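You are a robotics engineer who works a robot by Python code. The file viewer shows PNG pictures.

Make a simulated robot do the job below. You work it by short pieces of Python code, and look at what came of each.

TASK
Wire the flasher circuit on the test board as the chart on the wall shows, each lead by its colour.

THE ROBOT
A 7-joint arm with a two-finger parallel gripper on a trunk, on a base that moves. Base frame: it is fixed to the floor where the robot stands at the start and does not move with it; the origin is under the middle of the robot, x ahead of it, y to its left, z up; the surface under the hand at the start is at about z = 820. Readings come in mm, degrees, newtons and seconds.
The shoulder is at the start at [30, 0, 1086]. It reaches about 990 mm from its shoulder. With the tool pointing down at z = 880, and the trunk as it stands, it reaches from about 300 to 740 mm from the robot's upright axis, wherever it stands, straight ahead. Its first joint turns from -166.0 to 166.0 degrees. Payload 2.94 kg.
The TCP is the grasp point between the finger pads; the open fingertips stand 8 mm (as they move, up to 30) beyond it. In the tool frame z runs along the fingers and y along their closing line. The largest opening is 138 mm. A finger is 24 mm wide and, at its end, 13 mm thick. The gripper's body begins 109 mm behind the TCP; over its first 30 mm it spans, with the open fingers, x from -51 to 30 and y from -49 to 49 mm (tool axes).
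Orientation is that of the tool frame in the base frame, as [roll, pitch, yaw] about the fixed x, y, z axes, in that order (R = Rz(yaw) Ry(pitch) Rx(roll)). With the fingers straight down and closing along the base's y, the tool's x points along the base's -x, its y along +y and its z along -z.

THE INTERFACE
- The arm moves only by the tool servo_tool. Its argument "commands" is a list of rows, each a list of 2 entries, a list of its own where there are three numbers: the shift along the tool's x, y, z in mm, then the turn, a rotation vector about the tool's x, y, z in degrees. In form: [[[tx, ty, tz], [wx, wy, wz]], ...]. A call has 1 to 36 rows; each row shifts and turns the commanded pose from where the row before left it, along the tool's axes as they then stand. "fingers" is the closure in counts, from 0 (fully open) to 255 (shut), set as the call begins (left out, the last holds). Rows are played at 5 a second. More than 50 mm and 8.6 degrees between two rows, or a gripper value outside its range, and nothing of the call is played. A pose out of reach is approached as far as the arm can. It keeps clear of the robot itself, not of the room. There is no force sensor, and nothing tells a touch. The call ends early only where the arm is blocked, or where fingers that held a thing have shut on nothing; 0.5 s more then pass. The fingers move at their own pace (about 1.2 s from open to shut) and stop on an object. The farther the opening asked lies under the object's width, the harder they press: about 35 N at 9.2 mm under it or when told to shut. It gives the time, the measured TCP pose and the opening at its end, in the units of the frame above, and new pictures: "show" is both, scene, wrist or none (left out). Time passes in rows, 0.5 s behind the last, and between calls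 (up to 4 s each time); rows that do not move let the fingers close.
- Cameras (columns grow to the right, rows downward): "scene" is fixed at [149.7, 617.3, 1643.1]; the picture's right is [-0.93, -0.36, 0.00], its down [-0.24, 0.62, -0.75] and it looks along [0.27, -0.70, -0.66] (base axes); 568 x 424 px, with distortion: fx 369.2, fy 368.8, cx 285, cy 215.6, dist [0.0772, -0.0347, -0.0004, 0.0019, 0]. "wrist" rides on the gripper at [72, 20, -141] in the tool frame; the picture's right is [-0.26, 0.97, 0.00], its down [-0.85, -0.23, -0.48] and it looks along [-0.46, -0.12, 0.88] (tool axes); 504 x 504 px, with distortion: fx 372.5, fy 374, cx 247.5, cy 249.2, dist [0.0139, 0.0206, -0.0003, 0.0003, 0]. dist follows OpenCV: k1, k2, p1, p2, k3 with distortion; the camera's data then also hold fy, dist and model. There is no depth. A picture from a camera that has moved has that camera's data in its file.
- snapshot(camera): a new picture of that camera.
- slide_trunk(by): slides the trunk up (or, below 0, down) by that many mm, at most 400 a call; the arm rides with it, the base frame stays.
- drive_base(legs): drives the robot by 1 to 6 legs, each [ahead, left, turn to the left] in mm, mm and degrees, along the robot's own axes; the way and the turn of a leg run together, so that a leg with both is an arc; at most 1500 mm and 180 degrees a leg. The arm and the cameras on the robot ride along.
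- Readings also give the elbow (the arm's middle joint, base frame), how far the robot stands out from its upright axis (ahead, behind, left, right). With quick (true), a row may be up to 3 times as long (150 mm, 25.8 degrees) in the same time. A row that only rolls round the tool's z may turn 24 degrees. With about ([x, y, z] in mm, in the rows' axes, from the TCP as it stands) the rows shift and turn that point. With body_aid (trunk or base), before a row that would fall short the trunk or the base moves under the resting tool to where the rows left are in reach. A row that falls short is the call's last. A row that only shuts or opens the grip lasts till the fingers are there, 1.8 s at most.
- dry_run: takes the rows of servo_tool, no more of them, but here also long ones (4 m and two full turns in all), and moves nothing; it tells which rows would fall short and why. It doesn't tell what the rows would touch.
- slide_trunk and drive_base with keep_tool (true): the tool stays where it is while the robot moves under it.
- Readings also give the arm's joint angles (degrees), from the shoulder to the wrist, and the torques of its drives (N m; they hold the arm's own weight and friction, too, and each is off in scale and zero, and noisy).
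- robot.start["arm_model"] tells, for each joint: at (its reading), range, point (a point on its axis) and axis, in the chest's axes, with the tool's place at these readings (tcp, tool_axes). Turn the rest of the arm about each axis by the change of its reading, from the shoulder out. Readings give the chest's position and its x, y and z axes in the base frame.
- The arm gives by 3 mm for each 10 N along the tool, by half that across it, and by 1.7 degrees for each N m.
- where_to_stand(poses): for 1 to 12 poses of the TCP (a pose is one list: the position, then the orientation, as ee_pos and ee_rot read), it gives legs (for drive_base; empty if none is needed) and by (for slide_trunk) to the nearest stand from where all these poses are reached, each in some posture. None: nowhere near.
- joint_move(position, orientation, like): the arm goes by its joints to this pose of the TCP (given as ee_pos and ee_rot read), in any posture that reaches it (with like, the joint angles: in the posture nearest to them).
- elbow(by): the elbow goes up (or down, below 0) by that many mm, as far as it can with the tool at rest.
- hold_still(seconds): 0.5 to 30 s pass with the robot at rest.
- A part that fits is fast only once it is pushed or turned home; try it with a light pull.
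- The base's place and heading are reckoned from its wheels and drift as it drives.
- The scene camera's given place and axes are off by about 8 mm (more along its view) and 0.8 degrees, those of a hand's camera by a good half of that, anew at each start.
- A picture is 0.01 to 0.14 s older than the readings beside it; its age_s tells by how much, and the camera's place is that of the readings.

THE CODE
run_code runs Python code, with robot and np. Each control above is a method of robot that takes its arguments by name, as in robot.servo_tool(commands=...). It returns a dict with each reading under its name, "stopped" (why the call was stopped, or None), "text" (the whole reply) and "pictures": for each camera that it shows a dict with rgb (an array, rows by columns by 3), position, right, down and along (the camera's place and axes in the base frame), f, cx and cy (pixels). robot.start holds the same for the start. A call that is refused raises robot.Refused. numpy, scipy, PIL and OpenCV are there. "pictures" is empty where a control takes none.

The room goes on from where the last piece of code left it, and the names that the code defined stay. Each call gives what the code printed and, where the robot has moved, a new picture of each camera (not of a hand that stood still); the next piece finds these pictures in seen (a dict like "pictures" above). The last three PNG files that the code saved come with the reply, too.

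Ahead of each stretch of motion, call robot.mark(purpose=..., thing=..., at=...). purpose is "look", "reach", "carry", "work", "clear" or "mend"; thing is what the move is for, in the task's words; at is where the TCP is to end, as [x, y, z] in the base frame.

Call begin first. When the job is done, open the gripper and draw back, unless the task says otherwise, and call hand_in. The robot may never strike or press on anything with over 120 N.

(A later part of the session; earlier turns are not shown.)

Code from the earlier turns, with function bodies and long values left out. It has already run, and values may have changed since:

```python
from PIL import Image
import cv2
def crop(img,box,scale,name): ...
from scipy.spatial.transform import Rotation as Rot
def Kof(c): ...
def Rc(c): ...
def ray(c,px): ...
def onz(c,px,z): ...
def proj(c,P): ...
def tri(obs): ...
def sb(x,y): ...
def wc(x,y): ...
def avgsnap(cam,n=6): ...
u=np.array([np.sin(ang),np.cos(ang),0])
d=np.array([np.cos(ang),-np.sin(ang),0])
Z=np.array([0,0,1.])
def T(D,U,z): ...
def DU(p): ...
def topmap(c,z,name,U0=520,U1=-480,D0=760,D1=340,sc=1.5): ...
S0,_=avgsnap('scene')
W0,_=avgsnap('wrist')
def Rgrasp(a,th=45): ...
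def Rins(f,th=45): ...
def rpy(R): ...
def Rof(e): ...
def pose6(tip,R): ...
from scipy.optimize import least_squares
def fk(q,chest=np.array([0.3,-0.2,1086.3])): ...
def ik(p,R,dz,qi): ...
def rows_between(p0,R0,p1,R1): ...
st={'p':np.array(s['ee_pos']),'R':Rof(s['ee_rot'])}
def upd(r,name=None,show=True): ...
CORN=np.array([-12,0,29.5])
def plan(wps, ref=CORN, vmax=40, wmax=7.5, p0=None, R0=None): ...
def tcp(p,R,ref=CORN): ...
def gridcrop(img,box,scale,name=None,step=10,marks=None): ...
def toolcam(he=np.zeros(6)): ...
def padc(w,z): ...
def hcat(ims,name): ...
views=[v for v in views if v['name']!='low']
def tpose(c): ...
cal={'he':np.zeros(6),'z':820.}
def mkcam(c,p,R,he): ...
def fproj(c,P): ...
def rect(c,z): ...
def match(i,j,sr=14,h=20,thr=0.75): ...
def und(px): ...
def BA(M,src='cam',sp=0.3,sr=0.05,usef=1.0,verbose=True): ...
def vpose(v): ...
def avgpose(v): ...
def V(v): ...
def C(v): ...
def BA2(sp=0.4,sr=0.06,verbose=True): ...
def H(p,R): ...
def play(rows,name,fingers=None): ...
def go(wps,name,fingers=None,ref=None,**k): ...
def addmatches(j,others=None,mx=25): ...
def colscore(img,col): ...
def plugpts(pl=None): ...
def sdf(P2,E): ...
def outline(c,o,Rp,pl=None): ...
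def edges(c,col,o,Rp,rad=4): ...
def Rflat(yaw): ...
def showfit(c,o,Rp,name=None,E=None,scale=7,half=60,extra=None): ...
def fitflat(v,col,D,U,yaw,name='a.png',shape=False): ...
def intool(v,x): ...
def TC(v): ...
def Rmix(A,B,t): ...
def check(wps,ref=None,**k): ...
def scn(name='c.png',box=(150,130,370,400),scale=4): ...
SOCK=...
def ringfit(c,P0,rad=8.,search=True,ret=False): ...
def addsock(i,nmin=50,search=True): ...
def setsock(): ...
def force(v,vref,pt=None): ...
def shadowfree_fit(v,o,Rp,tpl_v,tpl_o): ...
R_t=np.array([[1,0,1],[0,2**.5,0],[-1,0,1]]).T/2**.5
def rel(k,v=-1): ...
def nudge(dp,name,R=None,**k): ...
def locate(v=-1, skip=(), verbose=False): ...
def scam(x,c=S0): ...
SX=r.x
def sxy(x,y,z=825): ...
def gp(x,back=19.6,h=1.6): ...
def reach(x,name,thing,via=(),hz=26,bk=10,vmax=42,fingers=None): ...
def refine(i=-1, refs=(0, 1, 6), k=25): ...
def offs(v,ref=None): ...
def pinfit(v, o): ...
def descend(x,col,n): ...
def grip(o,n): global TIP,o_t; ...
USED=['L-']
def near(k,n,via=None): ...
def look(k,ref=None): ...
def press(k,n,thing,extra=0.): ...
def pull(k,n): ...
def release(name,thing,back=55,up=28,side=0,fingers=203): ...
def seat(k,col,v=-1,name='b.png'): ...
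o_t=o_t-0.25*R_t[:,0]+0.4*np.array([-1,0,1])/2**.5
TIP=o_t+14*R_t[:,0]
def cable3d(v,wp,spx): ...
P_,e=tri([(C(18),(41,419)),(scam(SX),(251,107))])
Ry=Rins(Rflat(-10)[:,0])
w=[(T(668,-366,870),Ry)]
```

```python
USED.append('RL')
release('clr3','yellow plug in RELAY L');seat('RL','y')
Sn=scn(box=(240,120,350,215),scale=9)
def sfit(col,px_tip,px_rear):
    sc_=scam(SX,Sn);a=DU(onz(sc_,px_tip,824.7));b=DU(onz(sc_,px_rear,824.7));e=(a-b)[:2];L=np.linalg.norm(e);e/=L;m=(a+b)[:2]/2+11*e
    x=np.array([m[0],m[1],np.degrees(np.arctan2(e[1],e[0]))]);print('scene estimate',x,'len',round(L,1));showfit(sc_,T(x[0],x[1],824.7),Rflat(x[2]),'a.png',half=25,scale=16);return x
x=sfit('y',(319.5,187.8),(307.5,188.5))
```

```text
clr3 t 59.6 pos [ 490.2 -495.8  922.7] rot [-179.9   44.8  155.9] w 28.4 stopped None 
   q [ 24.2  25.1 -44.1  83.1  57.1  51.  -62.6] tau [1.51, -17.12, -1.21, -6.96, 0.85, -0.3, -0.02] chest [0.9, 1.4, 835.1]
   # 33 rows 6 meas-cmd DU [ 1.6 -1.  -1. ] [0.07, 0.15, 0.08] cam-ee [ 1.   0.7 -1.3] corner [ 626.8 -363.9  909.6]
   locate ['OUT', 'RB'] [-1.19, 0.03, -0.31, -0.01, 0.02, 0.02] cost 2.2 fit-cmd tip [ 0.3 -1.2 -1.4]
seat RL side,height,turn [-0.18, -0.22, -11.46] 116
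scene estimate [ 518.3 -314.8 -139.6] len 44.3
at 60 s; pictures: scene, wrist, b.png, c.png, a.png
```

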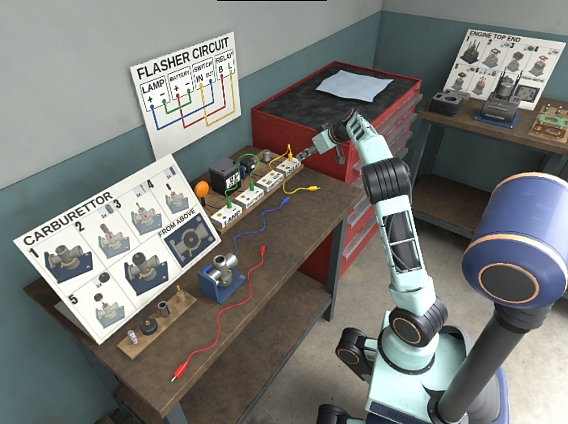

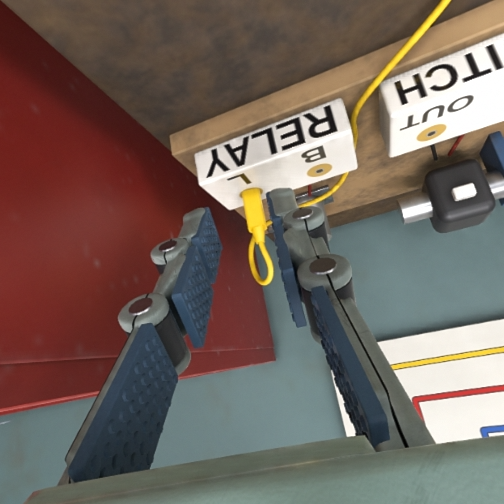

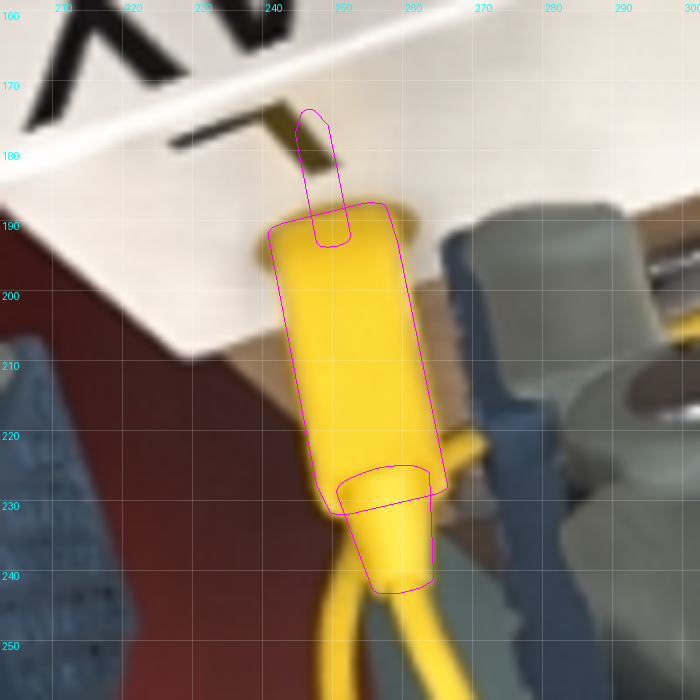

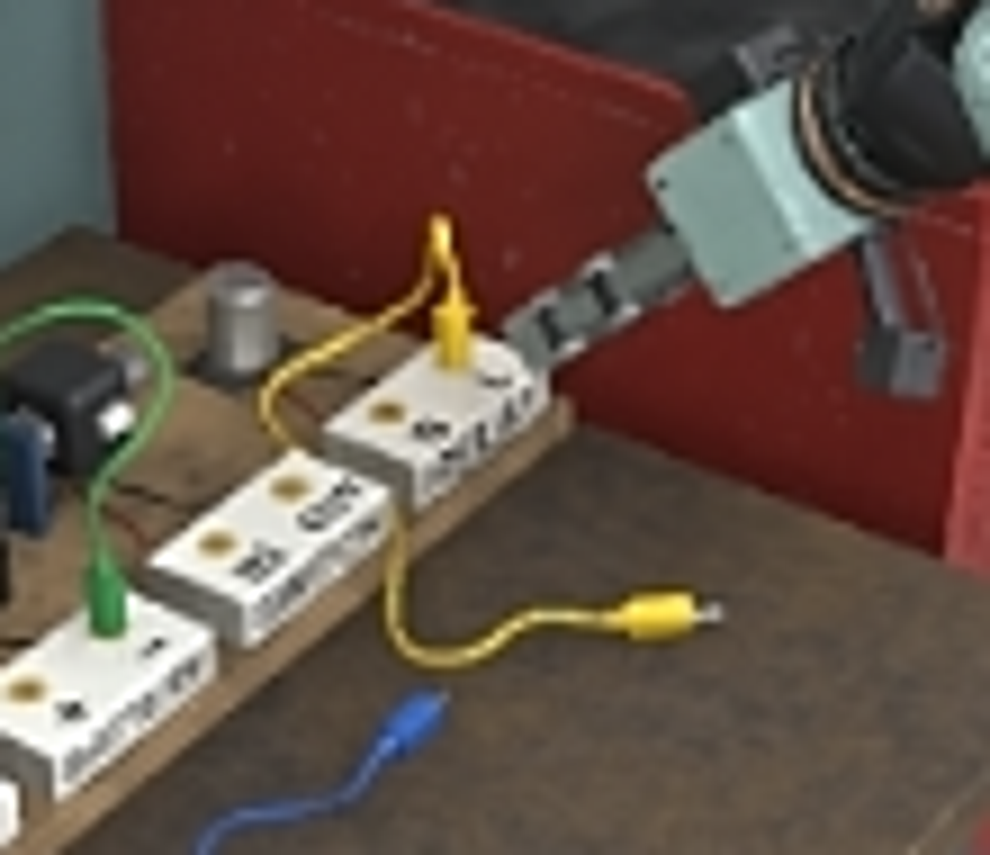

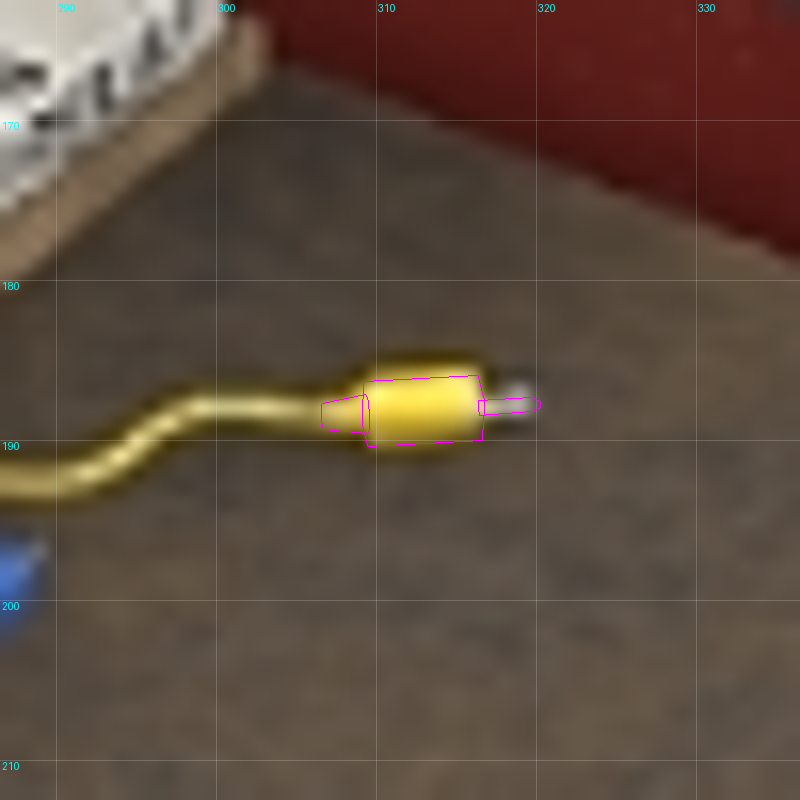

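```python
gridcrop(views[22]['cam']['rgb'],(180,180,480,420),3,'a.png',step=25)
gs=[sb(*a) for a in [(405,205),(403,185),(410,170),(425,155),(433,135),(428,112),(410,99),(390,96),(365,104),(354,120),(354,150),(355,175),(348,200),(348,222),(335,235),(315,240),(303,250),(310,270)]]
cable3d(22,[(267,275),(245,303),(218,318),(208,350),(225,376),(255,385),(285,375),(294,355),(285,325),(330,249),(380,239),(430,238),(454,220)],gs)
```

```text
(267, 275) [([677.0, -137.0, 919.0], np.float64(0.1)), ([736.0, -142.0, 905.0], np.float64(0.1))]
(245, 303) [([673.0, -153.0, 934.0], np.float64(0.2)), ([756.0, -167.0, 920.0], np.float64(0.4))]
(218, 318) [([676.0, -173.0, 939.0], np.float64(0.3)), ([773.0, -196.0, 925.0], np.float64(0.2))]
(208, 350) [([685.0, -185.0, 956.0], np.float64(0.1)), ([731.0, -198.0, 953.0], np.float64(0.1))]
(225, 376) [([692.0, -177.0, 973.0], np.float64(1.1))]
(255, 385) [([658.0, -154.0, 981.0], np.float64(0.3)), ([700.0, -161.0, 983.0], np.float64(0.1))]
(285, 375) [([641.0, -135.0, 978.0], np.float64(0.0)), ([715.0, -142.0, 981.0], np.float64(0.1))]
(294, 355) [([642.0, -129.0, 970.0], np.float64(0.1)), ([721.0, -133.0, 969.0], np.float64(0.2))]
(285, 325) [([653.0, -131.0, 953.0], np.float64(0.0)), ([727.0, -135.0, 947.0], np.float64(0.1))]
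(330, 249) [([701.0, -92.0, 905.0], np.float64(0.2))]
(380, 239) [([685.0, -62.0, 910.0], np.float64(0.2))]
(430, 238) [([688.0, -32.0, 915.0], np.float64(0.0))]
(454, 220) [([680.0, -18.0, 910.0], np.float64(0.1))]
at 60 s; pictures: a.png
```

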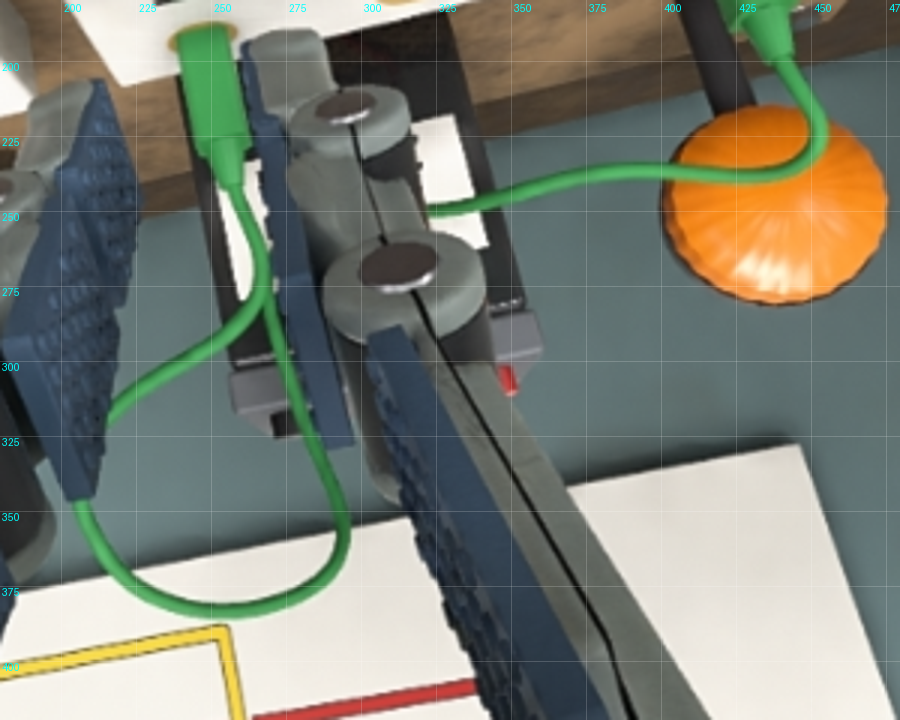

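```python
def setth(t):
    global TH,R_t,ONOM
    TH=t;c_,s_=np.cos(np.radians(t)),np.sin(np.radians(t));a=np.array([c_,0,s_]);n=np.array([s_,0,-c_]);R_t=np.array([a,np.cross(n,a),n]).T
    ONOM=CORN+4.4*n+(24*c_+2.6)*a
def gp(x,h=1.6):
    a=Rflat(x[2])[:,0];return T(x[0],x[1],cal['z']+h)-(24*np.cos(np.radians(TH))+2.6)*a,Rgrasp(a,TH),a
setth(36);x[1]-=2
reach(x,'pre4','yellow lead, second plug',via=[(T(570,-335,900),.5)],bk=4)
refine();x=fitflat(-1,'y',*x);Sn=scn()
```

```text
14 would fall short: row 14 (row 14: joint 6 at its end (1 is at the shoulder); short by 5.0 mm and 3.0 degrees; the last pose is in reach with the trunk moved by 50.0 mm; with body_aid the robot looks for a place from which the rows are in reach)
Traceback (most recent call last):
  File "code41", line 9, in <module>
    reach(x,'pre4','yellow lead, second plug',via=[(T(570,-335,900),.5)],bk=4)
    ~~~~~^^^^^^^^^^^^^^^^^^^^^^^^^^^^^^^^^^^^^^^^^^^^^^^^^^^^^^^^^^^^^^^^^^^^^
  File "code25", line 7, in reach
    assert check(w,vmax=vmax);go(w,name,vmax=vmax,fingers=fingers)
           ~~~~~^^^^^^^^^^^^^
AssertionError
at 60 s; pictures: scene, wrist
```

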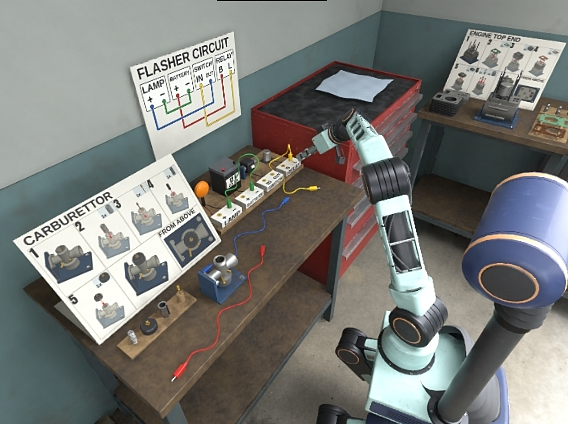

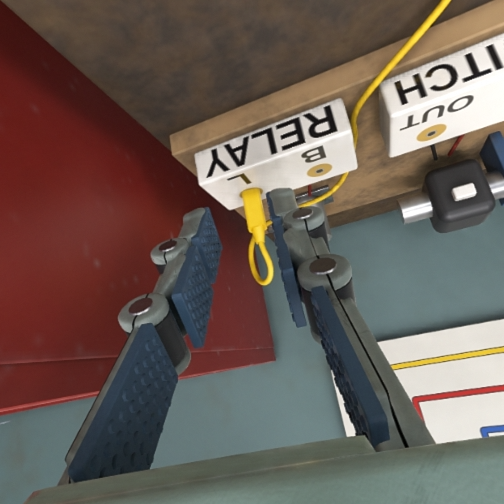

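```python
r=robot.slide_trunk(by=55,keep_tool=True);upd(r,'trunk2');views[-1]['cmd']=st['cmd'].copy();locate(skip=USED)
reach(x,'pre4','yellow lead, second plug',via=[(T(570,-335,895),.5)],bk=4,hz=22)
refine();x=fitflat(-1,'y',*x);Sn=scn()
```

```text
trunk2 t 61.0 pos [ 488.7 -493.2  921.2] rot [-179.9   44.8  155.8] w 28.4 stopped None 
   q [ 25.1  26.7 -41.7  89.6  63.3  45.6 -70.8] tau [0.32, -18.5, -1.05, -6.84, 0.88, -0.07, -0.02] chest [0.9, -0.5, 889.1]
   locate ['OUT', 'RB'] [-0.27, -0.59, -0.01, -0.01, 0.0, -0.01] cost 0.6 fit-cmd tip [-0.5 -0.8 -2.3]
14 every row is in reach
pre4 t 64.2 pos [ 454.9 -419.3  872.2] rot [ 180.   -36.  -153.5] w 28.4 stopped None 
   q [ 17.3  61.3 -51.   35.9   8.1 104.2 -76.6] tau [1.48, -25.89, -1.87, -4.94, -1.01, 0.56, -0.14] chest [-0.3, -0.1, 890.6]
   # 35 rows 14 meas-cmd DU [ 1.3  0.9 -1. ] [0.03, 0.03, 0.36] cam-ee [ 1.5 -0.7  0.1] corner [ 539.4 -299.1  841.3]
   refine n 82 [-0.46, -0.98, -0.09, -0.04, -0.01, -0.05] rms 0.27 fit-cmd corner [ 1.1 -0.2 -1.1] corner [ 539.2 -300.1  841.2]
plug front D,U,yaw [518.7, -315.2, -138.24] n 155 med res 0.12
at 64 s; pictures: scene, wrist, a.png, c.png
```

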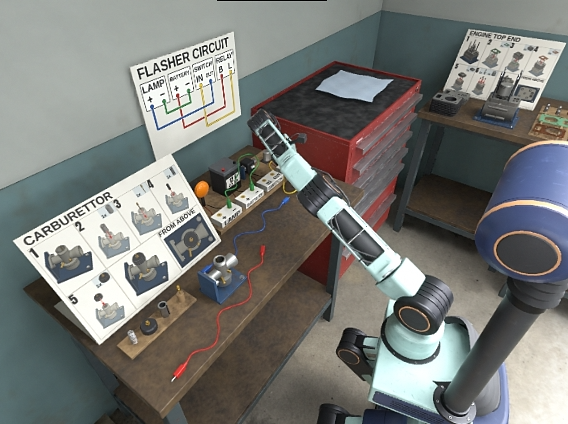

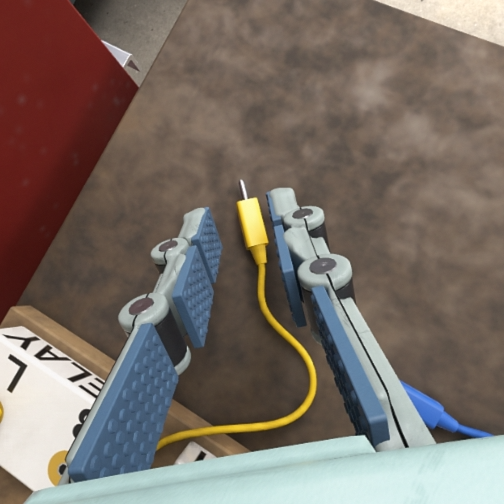

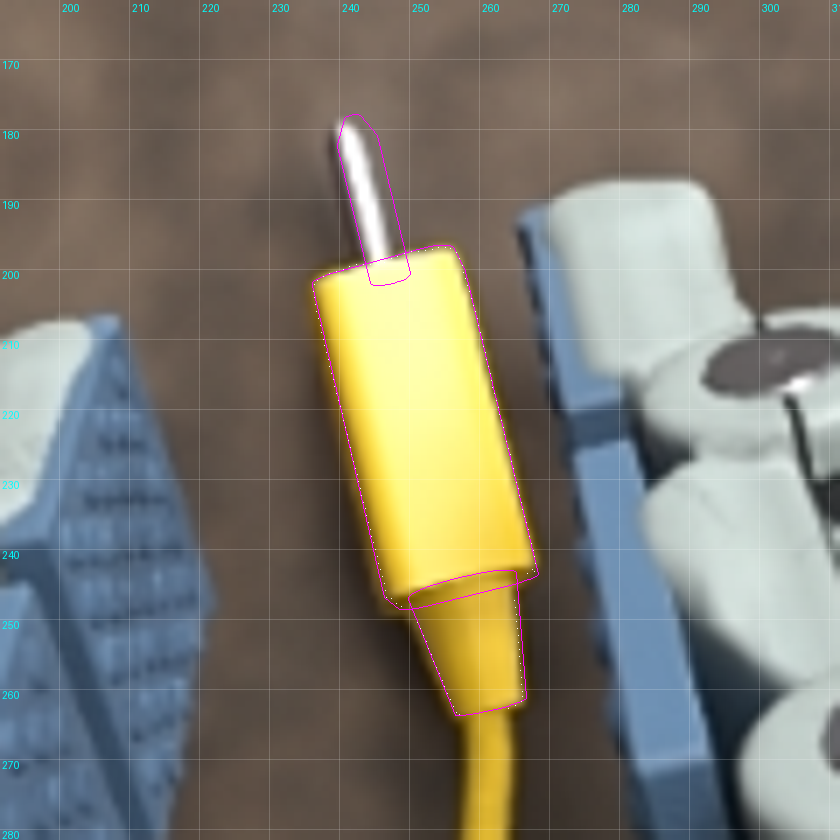

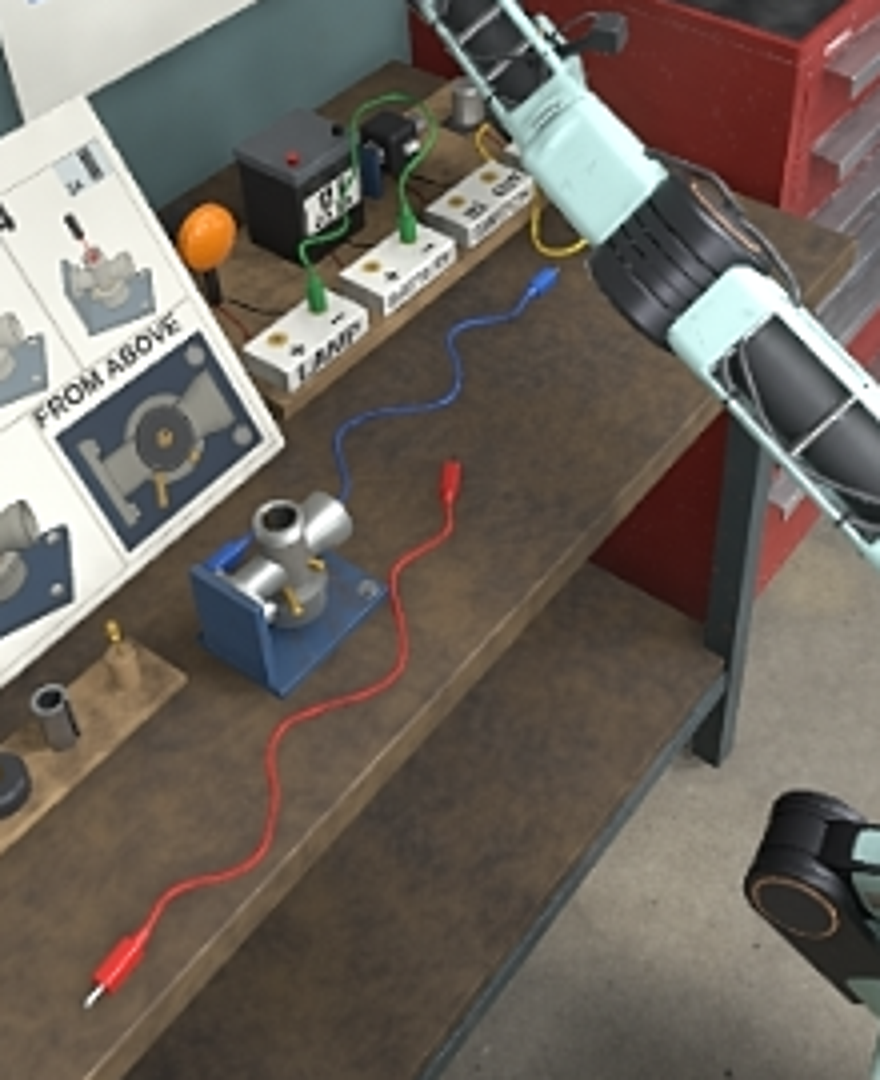

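```python
print(st['r']['elbow'],ONOM)
x,o,Rt=descend(x,'y',4)
if abs(o[1])<2.5 and np.linalg.norm((o-ONOM)[[0,2]])<2: grip(o,4)
```

```text
[331.9, -122.9, 1045.4] [ 8.4  0.  38.9]
   refine n 82 [-0.46, -0.98, -0.09, -0.04, -0.01, -0.05] rms 0.27 fit-cmd corner [ 1.1 -0.2 -1.1] corner [ 539.2 -300.1  841.2]
plug front D,U,yaw [518.7, -315.19, -138.24] n 155 med res 0.12
at4 t 65.1 pos [ 450.9 -420.2  851.1] rot [ 180.   -36.1 -152.2] w 28.4 stopped None 
   q [ 14.6  60.1 -50.8  43.4   7.4  98.5 -76.9] tau [0.78, -25.54, -2.72, -4.9, -1.16, 0.42, -0.09] chest [-0.2, -0.1, 890.6]
   # 36 rows 3 meas-cmd DU [ 0.9 -1.  -0.9] [-0.02, 0.02, 0.23] cam-ee [ 0.3 -1.   0.1] corner [ 535.3 -301.4  820.2]
   refine n 65 [-0.33, -0.45, -0.34, 0.02, 0.01, -0.14] rms 0.23 fit-cmd corner [ 0.7 -1.5 -1.2] corner [ 535.1 -301.9  819.9]
plug front D,U,yaw [518.68, -315.23, -138.26] n 173 med res 0.2
in tool [ 7.9  1.  38. ] [0.809, 0.002, 0.588]
grip4 t 65.9 pos [ 450.9 -420.2  851.3] rot [ 180.   -36.1 -152.2] w 11.4 stopped None 
   q [ 14.6  60.1 -50.8  43.4   7.4  98.4 -76.9] tau [1.09, -25.1, -2.6, -4.61, -1.08, 0.5, -0.08] chest [-0.3, -0.1, 890.6]
   # 37 rows 1 meas-cmd DU [ 1.  -1.  -0.7] [-0.02, 0.02, 0.24] cam-ee [ 0.4 -1.   0.1] corner [ 535.3 -301.4  820.4]
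at 66 s; pictures: scene, wrist, b.png, a.png
```

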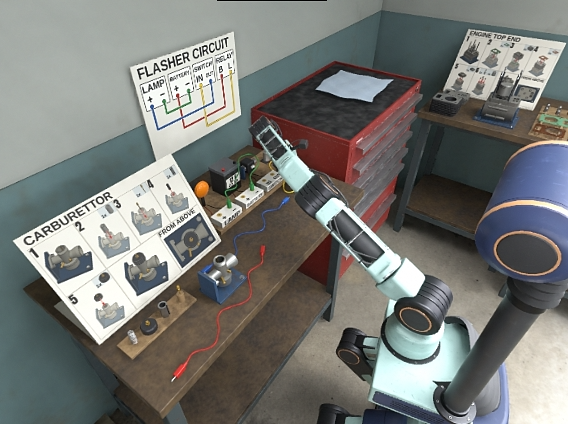

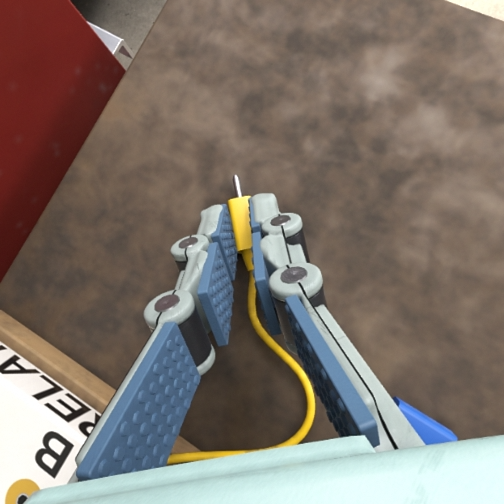

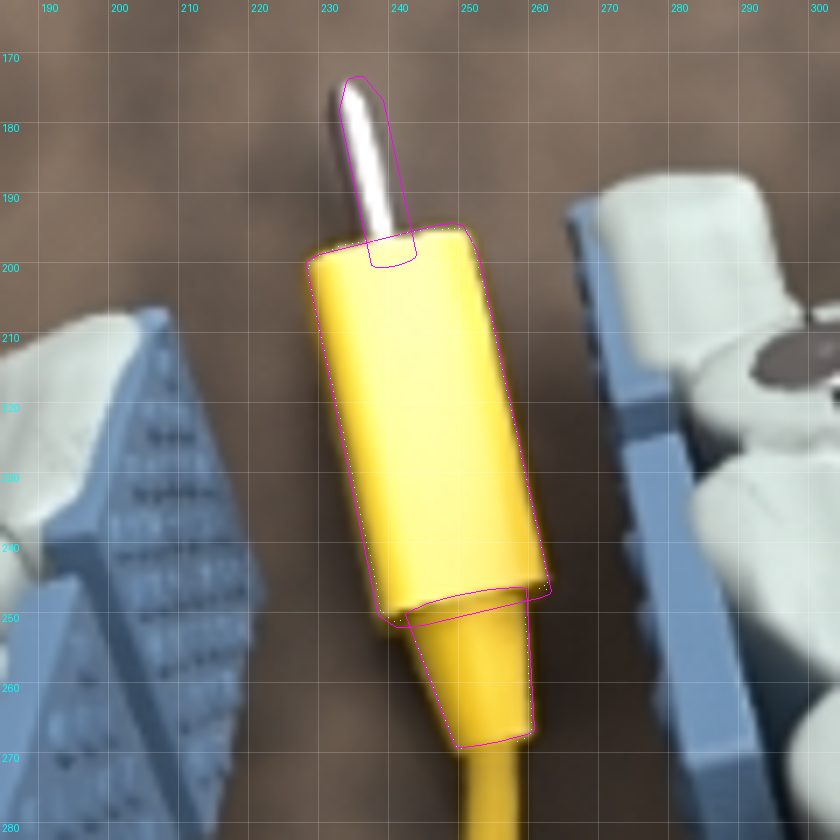

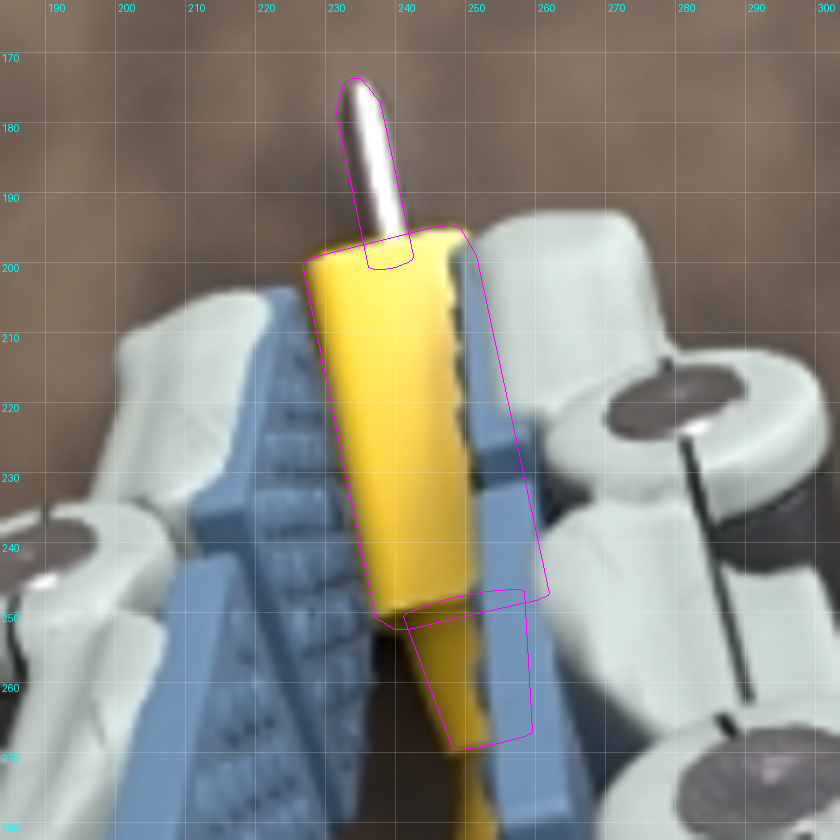

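```python
o_t[1]=0.45;o_t=o_t-0.3*R_t[:,2];TIP=o_t+14*R_t[:,0]
Ri=Rins(d,TH)
robot.mark(purpose='carry',thing='yellow lead to SWITCH IN',at=tcp(SOCK['IN']+2*Z,Ri,TIP))
R0=st['cmd'][:3,:3]
w=[(T(510,-315,860),Rmix(R0,Ri,.14)),(T(550,-240,910),Rmix(R0,Ri,.7)),(T(630,-207,895),Ri)]
if check(w,ref=TIP,vmax=30): go(w,'carry4',ref=TIP,vmax=30);locate(skip=USED)
Sn=scn(box=(200,115,350,235),scale=7)
```

```text
14 every row is in reach
carry4 t 69.2 pos [ 532.5 -351.4  937.3] rot [-179.6   54.   166.1] w 11.4 stopped None 
   q [  8.8  12.2 -41.5 110.2  77.1  33.9 -90.2] tau [1.65, -12.4, -0.08, -6.8, 0.99, 0.29, -0.13] chest [-0.4, -0.1, 890.7]
   # 38 rows 14 meas-cmd DU [-1.3 -1.4 -1.5] [-0.16, 0.06, -0.02] cam-ee [-0.8  0.5 -2.1] corner [ 633.3 -208.9  928.6]
   locate ['B+', 'IN', 'OUT', 'RB'] [-0.22, -0.22, -0.11, -0.06, 0.02, -0.03] cost 1.3 fit-cmd tip [-1.4 -1.9 -1.7]
at 69 s; pictures: scene, wrist, c.png
```

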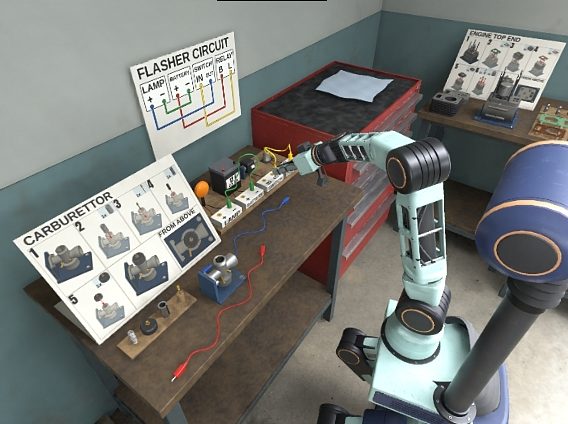

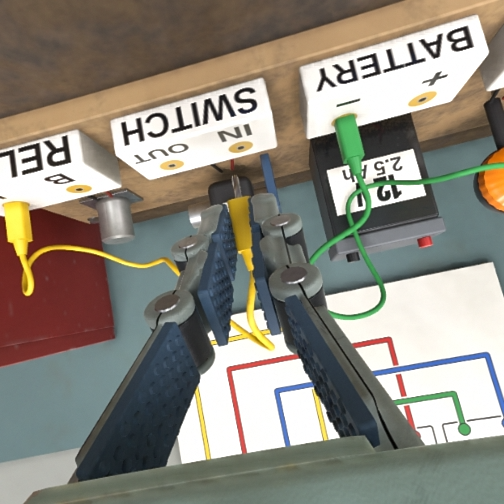

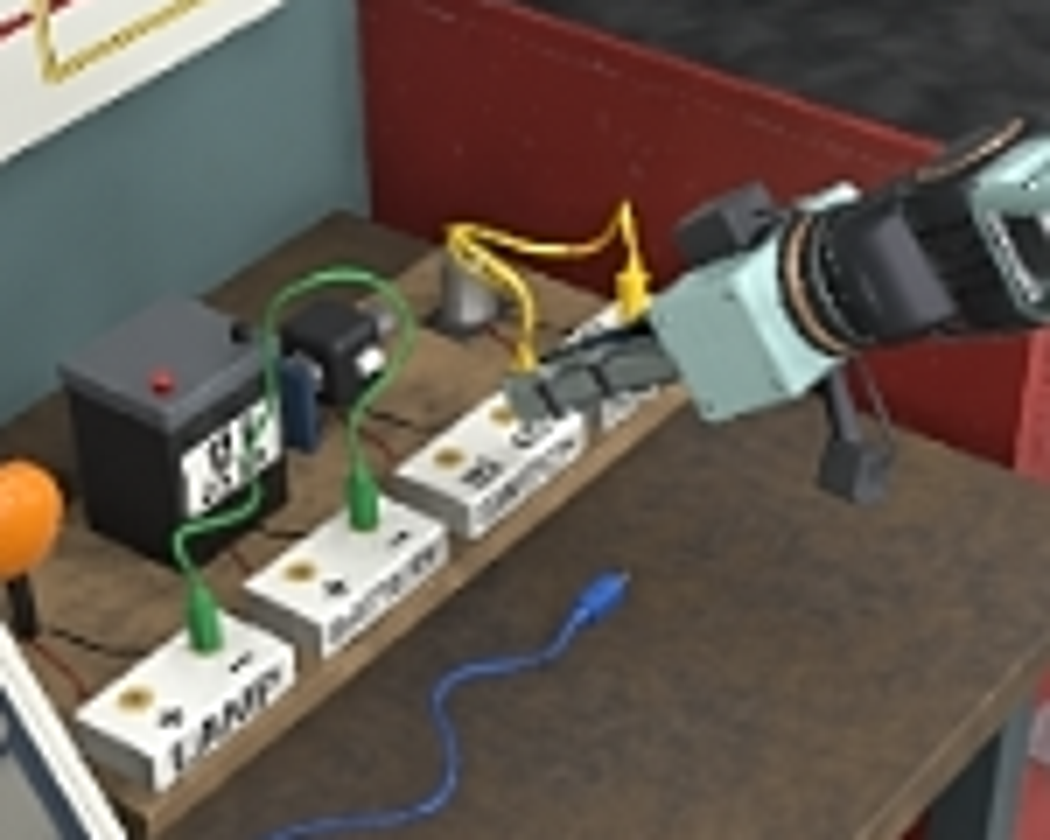

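```python
near('IN',4);Image.open('a.png').save('b.png')
if np.linalg.norm(rel('IN')[:2])<1.5: press('IN',4,'yellow plug into SWITCH IN',extra=0.5)
```

```text
near4 t 70.6 pos [ 580.  -361.   905.8] rot [180.   54.3 165.7] w 11.4 stopped None 
   q [ 11.4  21.2 -37.9 104.9  86.   34.3 -94.2] tau [1.15, -15.25, -0.69, -6.65, 1.06, 0.29, -0.11] chest [-0.4, -0.1, 890.7]
   # 39 rows 5 meas-cmd DU [-0.5 -1.  -0.4] [0.01, -0.25, -0.01] cam-ee [-0.5 -0.  -0.9] corner [ 681.9 -206.6  897.8]
   locate ['B+', 'IN', 'OUT', 'RB'] [-0.52, -0.09, -1.24, -0.03, 0.02, -0.0] cost 2.5 fit-cmd tip [-0.8 -1.2 -1.5]
   rel [-0.7 -0.7 -2.6] 
in4a t 71.5 pos [ 579.5 -361.4  898.5] rot [-180.    54.4  165.9] w 11.4 stopped None 
   q [ 12.   21.8 -37.3 105.6  88.2  34.3 -96.6] tau [1.36, -14.04, -0.35, -5.46, 0.51, 0.49, -0.07] chest [-0.4, 0.0, 890.8]
   # 40 rows 3 meas-cmd DU [ 0.2 -1.4  0.5] [-0.01, -0.47, 0.07] cam-ee [ 0.3 -1.4 -1.8] corner [ 682.1 -207.6  890.2]
   locate ['B+', 'OUT', 'RB'] [-0.5, 0.34, -0.63, -0.07, 0.02, -0.04] cost 2.5 fit-cmd tip [-0.  -1.2  0.1]
   rel [-0.9 -0.1  4.4] ('F', array([ 2.5, -0.9,  1.4]))
in4b t 72.7 pos [ 580.1 -360.9  887.8] rot [-180.    55.8  165.9] w 11.4 stopped None 
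   q [  11.9   23.2  -37.7  107.2   94.9   35.1 -103. ] tau [0.98, 0.5, 1.25, 0.61, -1.91, -0.68, -0.06] chest [-2.4, 2.1, 890.7]
   # 41 rows 5 meas-cmd DU [ 0.7 -0.7 13.2] [-0.43, -1.76, 0.07] cam-ee [ 0.3 -1.2 -1. ] corner [ 682.7 -206.9  880.6]
   locate [] [0.0, 0.0, 0.0, 0.0, 0.0, 0.0] cost 0.0 fit-cmd tip [ 2.  -0.6 14.1]
   rel [-3.  -0.6 13.4] ('F', array([-3.1, -0.2, 21.4]))
NOT HOME
at 73 s; pictures: scene, wrist, b.png, a.png
```

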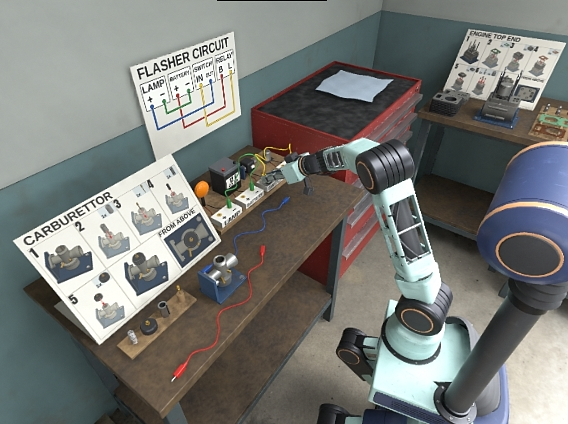

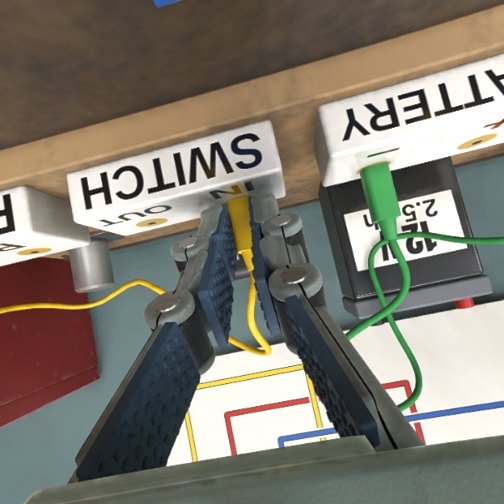

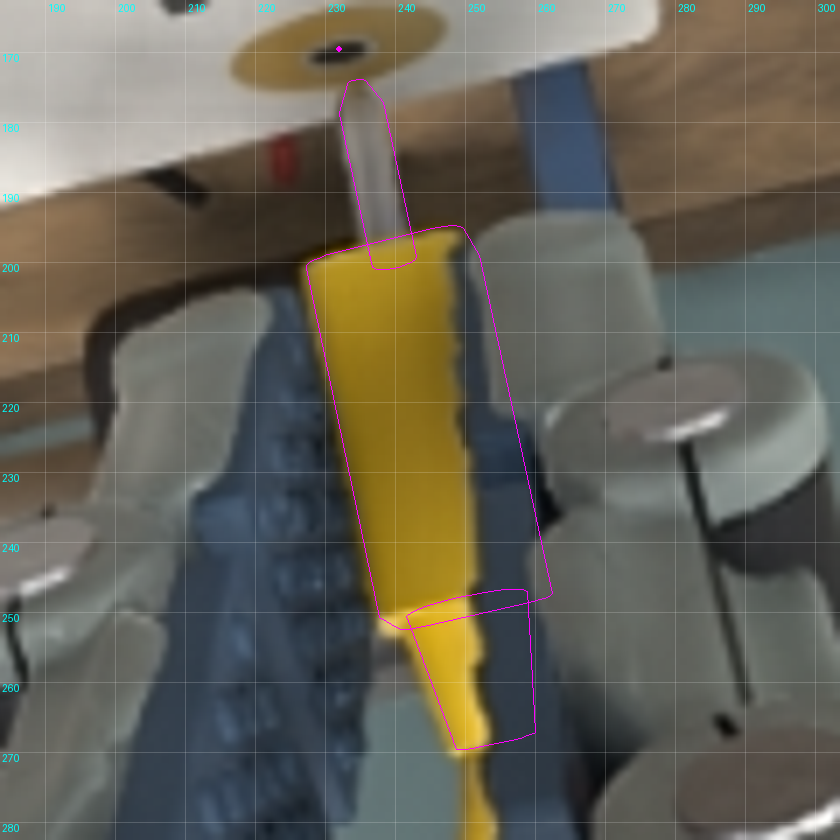

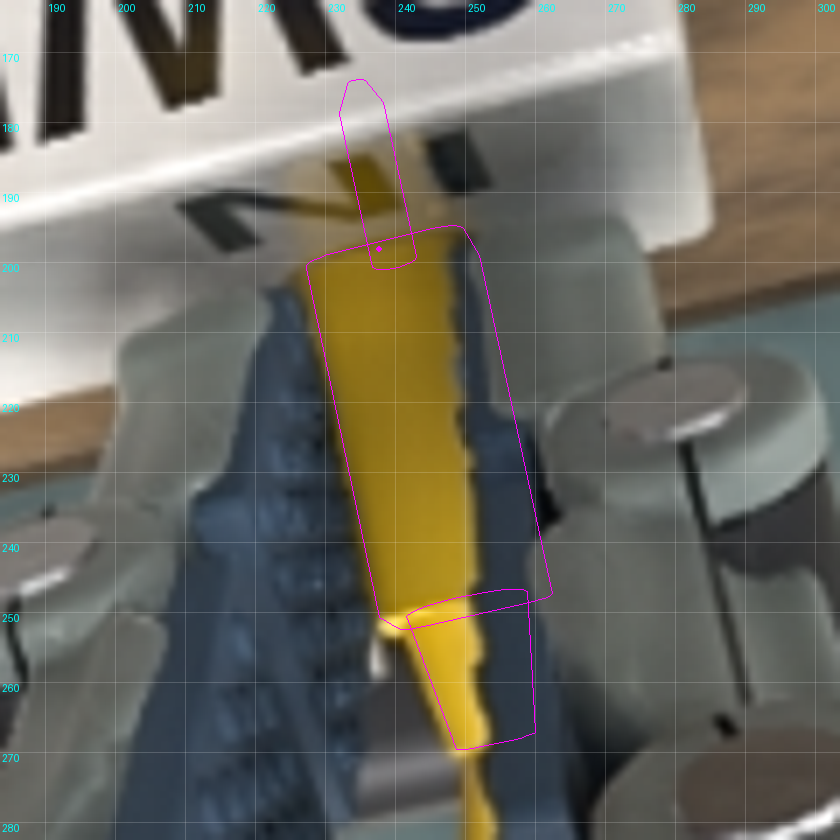

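```python
def blob(c,P0):
    m=fproj(c,P0)[0]
    if m.min()<22 or m.max()>482: return None
    t=np.linspace(0,2*np.pi,30);poly=fproj(c,P0+9*np.cos(t)[:,None]*d+9*np.sin(t)[:,None]*u);mask=np.zeros((504,504),np.uint8);cv2.fillPoly(mask,[poly.round().astype(np.int32)],1);mask=cv2.dilate(mask,np.ones((7,7),np.uint8))
    f=c['rgb'].astype(float);g=(f[...,0]-f[...,2]>50)&(f[...,1]-f[...,2]>30)&(mask>0)
    if g.sum()<40: return None
    h=cv2.convexHull(np.argwhere(g)[:,::-1].astype(np.float32));mo=cv2.moments(h);A=cv2.contourArea(poly.astype(np.float32))*64/81
    if not .7<mo['m00']/A<1.3: return None
    return np.array([mo['m10'],mo['m01']])/mo['m00']
def locate(v=-1,skip=(),verbose=False):
    v=V(v);v.pop('fit',None);p0,R0=avgpose(v);ob={}
    for k,P0 in SOCK.items():
        if k in skip: continue
        r=ringfit(C(v),P0,search=False)
        if r is not None and r[3]>=40 and r[4]<.15: ob[k]=(r[0],.15)
        else:
            b=blob(C(v),P0)
            if b is not None: ob[k]=(b,.4)
    def f(x):
        c=mkcam(W0,p0+x[:3],Rot.from_rotvec(x[3:],degrees=True).as_matrix()@R0,cal['he'])
        return np.concatenate([(fproj(c,SOCK[k])[0]-px)/sg for k,(px,sg) in ob.items()]+[x[:3]/.6,x[3:]/.07])
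    r=least_squares(f,np.zeros(6),loss='soft_l1',f_scale=2);x=r.x;v['fit']=(p0+x[:3],Rot.from_rotvec(x[3:],degrees=True).as_matrix()@R0)
    print('   locate',{k:o[1] for k,o in ob.items()},np.round(x,2).tolist(),'cost',round(r.cost,1),'fit-cmd tip',DU(offs(v,TIP)))
look('IN','near4')
if rel('IN')[2]>13.6: pull('IN',4)
```

```text
locate {'OUT': 0.4, 'RB': 0.4} [-1.31, -0.15, -0.9, 0.01, 0.01, -0.03] cost 3.8 fit-cmd tip [ 0.8 -1.1 13.2]
   rel [-1.7 -0.1 14.3] ('F', array([-3.1, -0.2, 21.4]))
pull4 t 73.7 pos [ 581.1 -361.7  888.2] rot [180.   54.  165.7] w 11.4 stopped None 
   q [ 11.2  22.8 -38.3 105.9  89.7  34.7 -97.8] tau [0.52, -19.08, -1.39, -7.79, 1.47, 0.78, -0.05] chest [0.4, 0.4, 889.8]
   # 42 rows 4 meas-cmd DU [ 1.3 -0.7 -3.8] [0.07, -0.01, 0.04] cam-ee [-0.5  0.2 -0.5] corner [ 683.1 -206.9  880.3]
   locate {'OUT': 0.15, 'RB': 0.15} [-1.21, 0.0, -0.79, -0.02, 0.01, -0.02] cost 2.9 fit-cmd tip [ 0.1 -0.9 -4.6]
   rel [-1.  -0.3 14.4] ('F', array([ 3.8, -1.3, -5.8]))
HOLDS
at 74 s; pictures: scene, wrist, a.png
```

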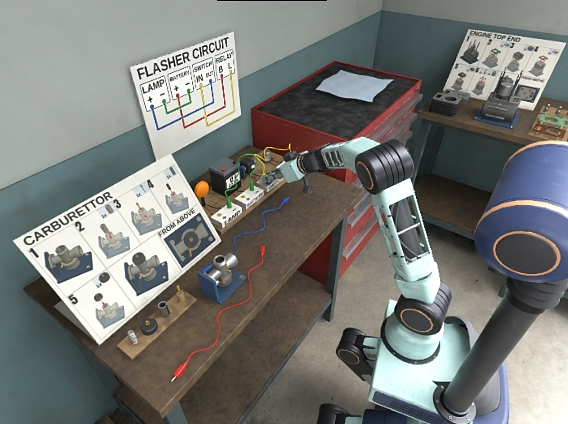

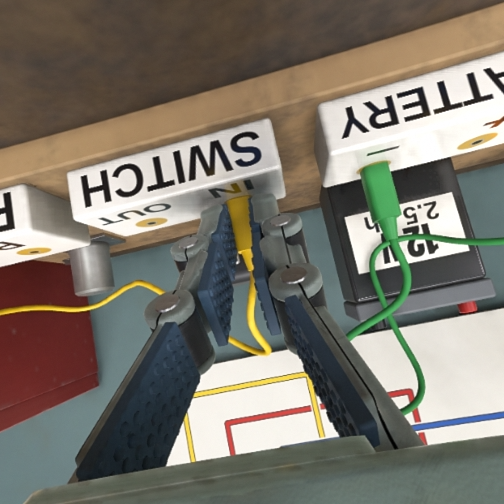

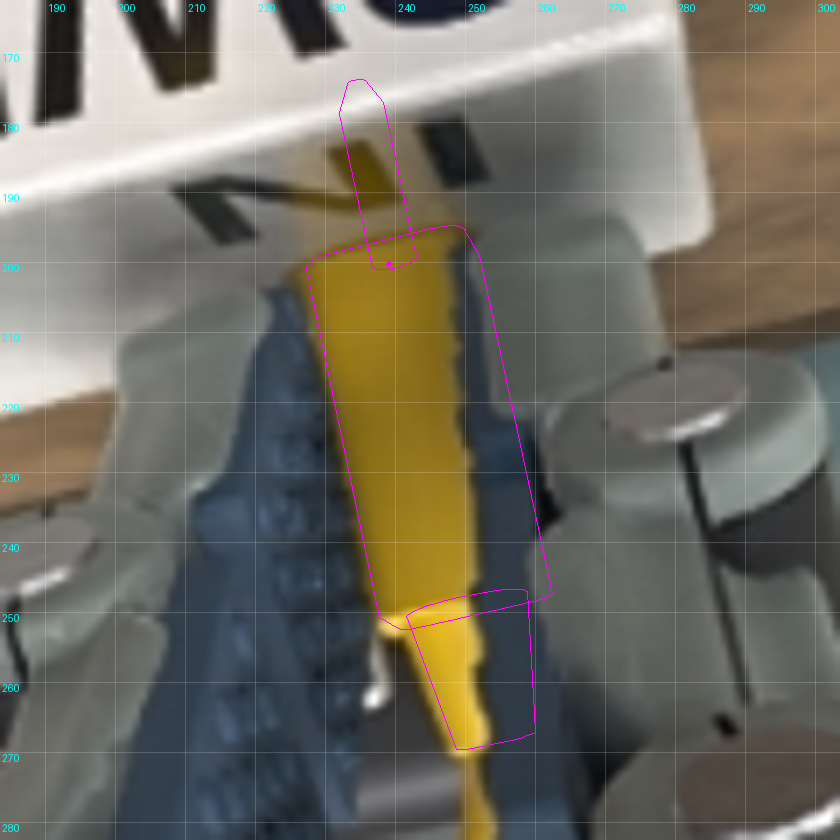

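```python
USED.append('IN')
release('clr4','yellow plug in SWITCH IN');seat('IN','y')
Sn=scn()
a=DU(onz(C(6),(282,173),824.7));b=DU(onz(C(6),(284,128),824.7));print(a,b)
x=fitflat(6,'r',a[0],a[1],np.degrees(np.arctan2(a[1]-b[1],a[0]-b[0])))
for nm,(pa,pb) in {'towertop':(wc(770,220),wc(835,180)),'screw':(wc(612,291),wc(605,280)),'screw2':(wc(672,368),wc(684,387)),'plate':(wc(593,133),wc(583,65))}.items():
    P_,e=tri([(C(2),pa),(C(3),pb)]);print(nm,DU(P_),e)
    for t in (36,40,45): setth(t);p,R,a=gp(x);print('    in tool',t,R.T@(P_-p)+CORN)
```

```text
clr4 t 75.6 pos [ 526.7 -347.2  919. ] rot [-180.    53.9  165.7] w 28.3 stopped None 
   q [  9.7  12.5 -40.9 112.9  81.4  33.7 -95.2] tau [1.22, -12.14, -0.16, -6.96, 0.81, 0.43, -0.03] chest [0.0, 0.6, 890.1]
   # 43 rows 6 meas-cmd DU [ 1.1 -0.3 -1.2] [0.1, 0.03, -0.02] cam-ee [ 1.6 -0.8 -0.9] corner [ 627.9 -206.6  910.9]
   locate {'B+': 0.15, 'OUT': 0.15, 'RB': 0.15} [-1.89, -0.73, -0.12, -0.06, 0.03, -0.02] cost 4.9 fit-cmd tip [-0.6 -1.5 -1.3]
seat IN side,height,turn [-0.13, -0.15, -0.92] 129
[497.4  30.7 824.7] [479.7  62.4 824.7]
plug front D,U,yaw [497.03, 32.61, -58.44] n 108 med res 0.07
towertop [505.7 210.9 912.2] [0.5, 0.5]
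    in tool 36 [ -59.5 -100.7 -118.5]
    in tool 40 [ -49.8 -100.7 -122.2]
    in tool 45 [ -37.4 -100.7 -125.9]
screw [468.5 223.2 879.8] [0.1, 0.1]
    in tool 36 [-102.6  -75.5 -109.9]
    in tool 40 [ -93.5  -75.5 -116.6]
    in tool 45 [ -81.5  -75.5 -124.1]
screw2 [477.6 191.2 887.7] [0.4, 0.4]
    in tool 36 [-72.1 -66.4 -97.5]
    in tool 40 [ -63.9  -66.4 -102. ]
    in tool 45 [ -53.3  -66.4 -107.1]
plate [473.  261.5 899.3] [0.1, 0.1]
    in tool 36 [-115.7  -99.3 -143.5]
    in tool 40 [-104.2  -99.3 -151. ]
    in tool 45 [ -89.1  -99.3 -159.3]
at 76 s; pictures: scene, wrist, b.png, c.png, a.png
```

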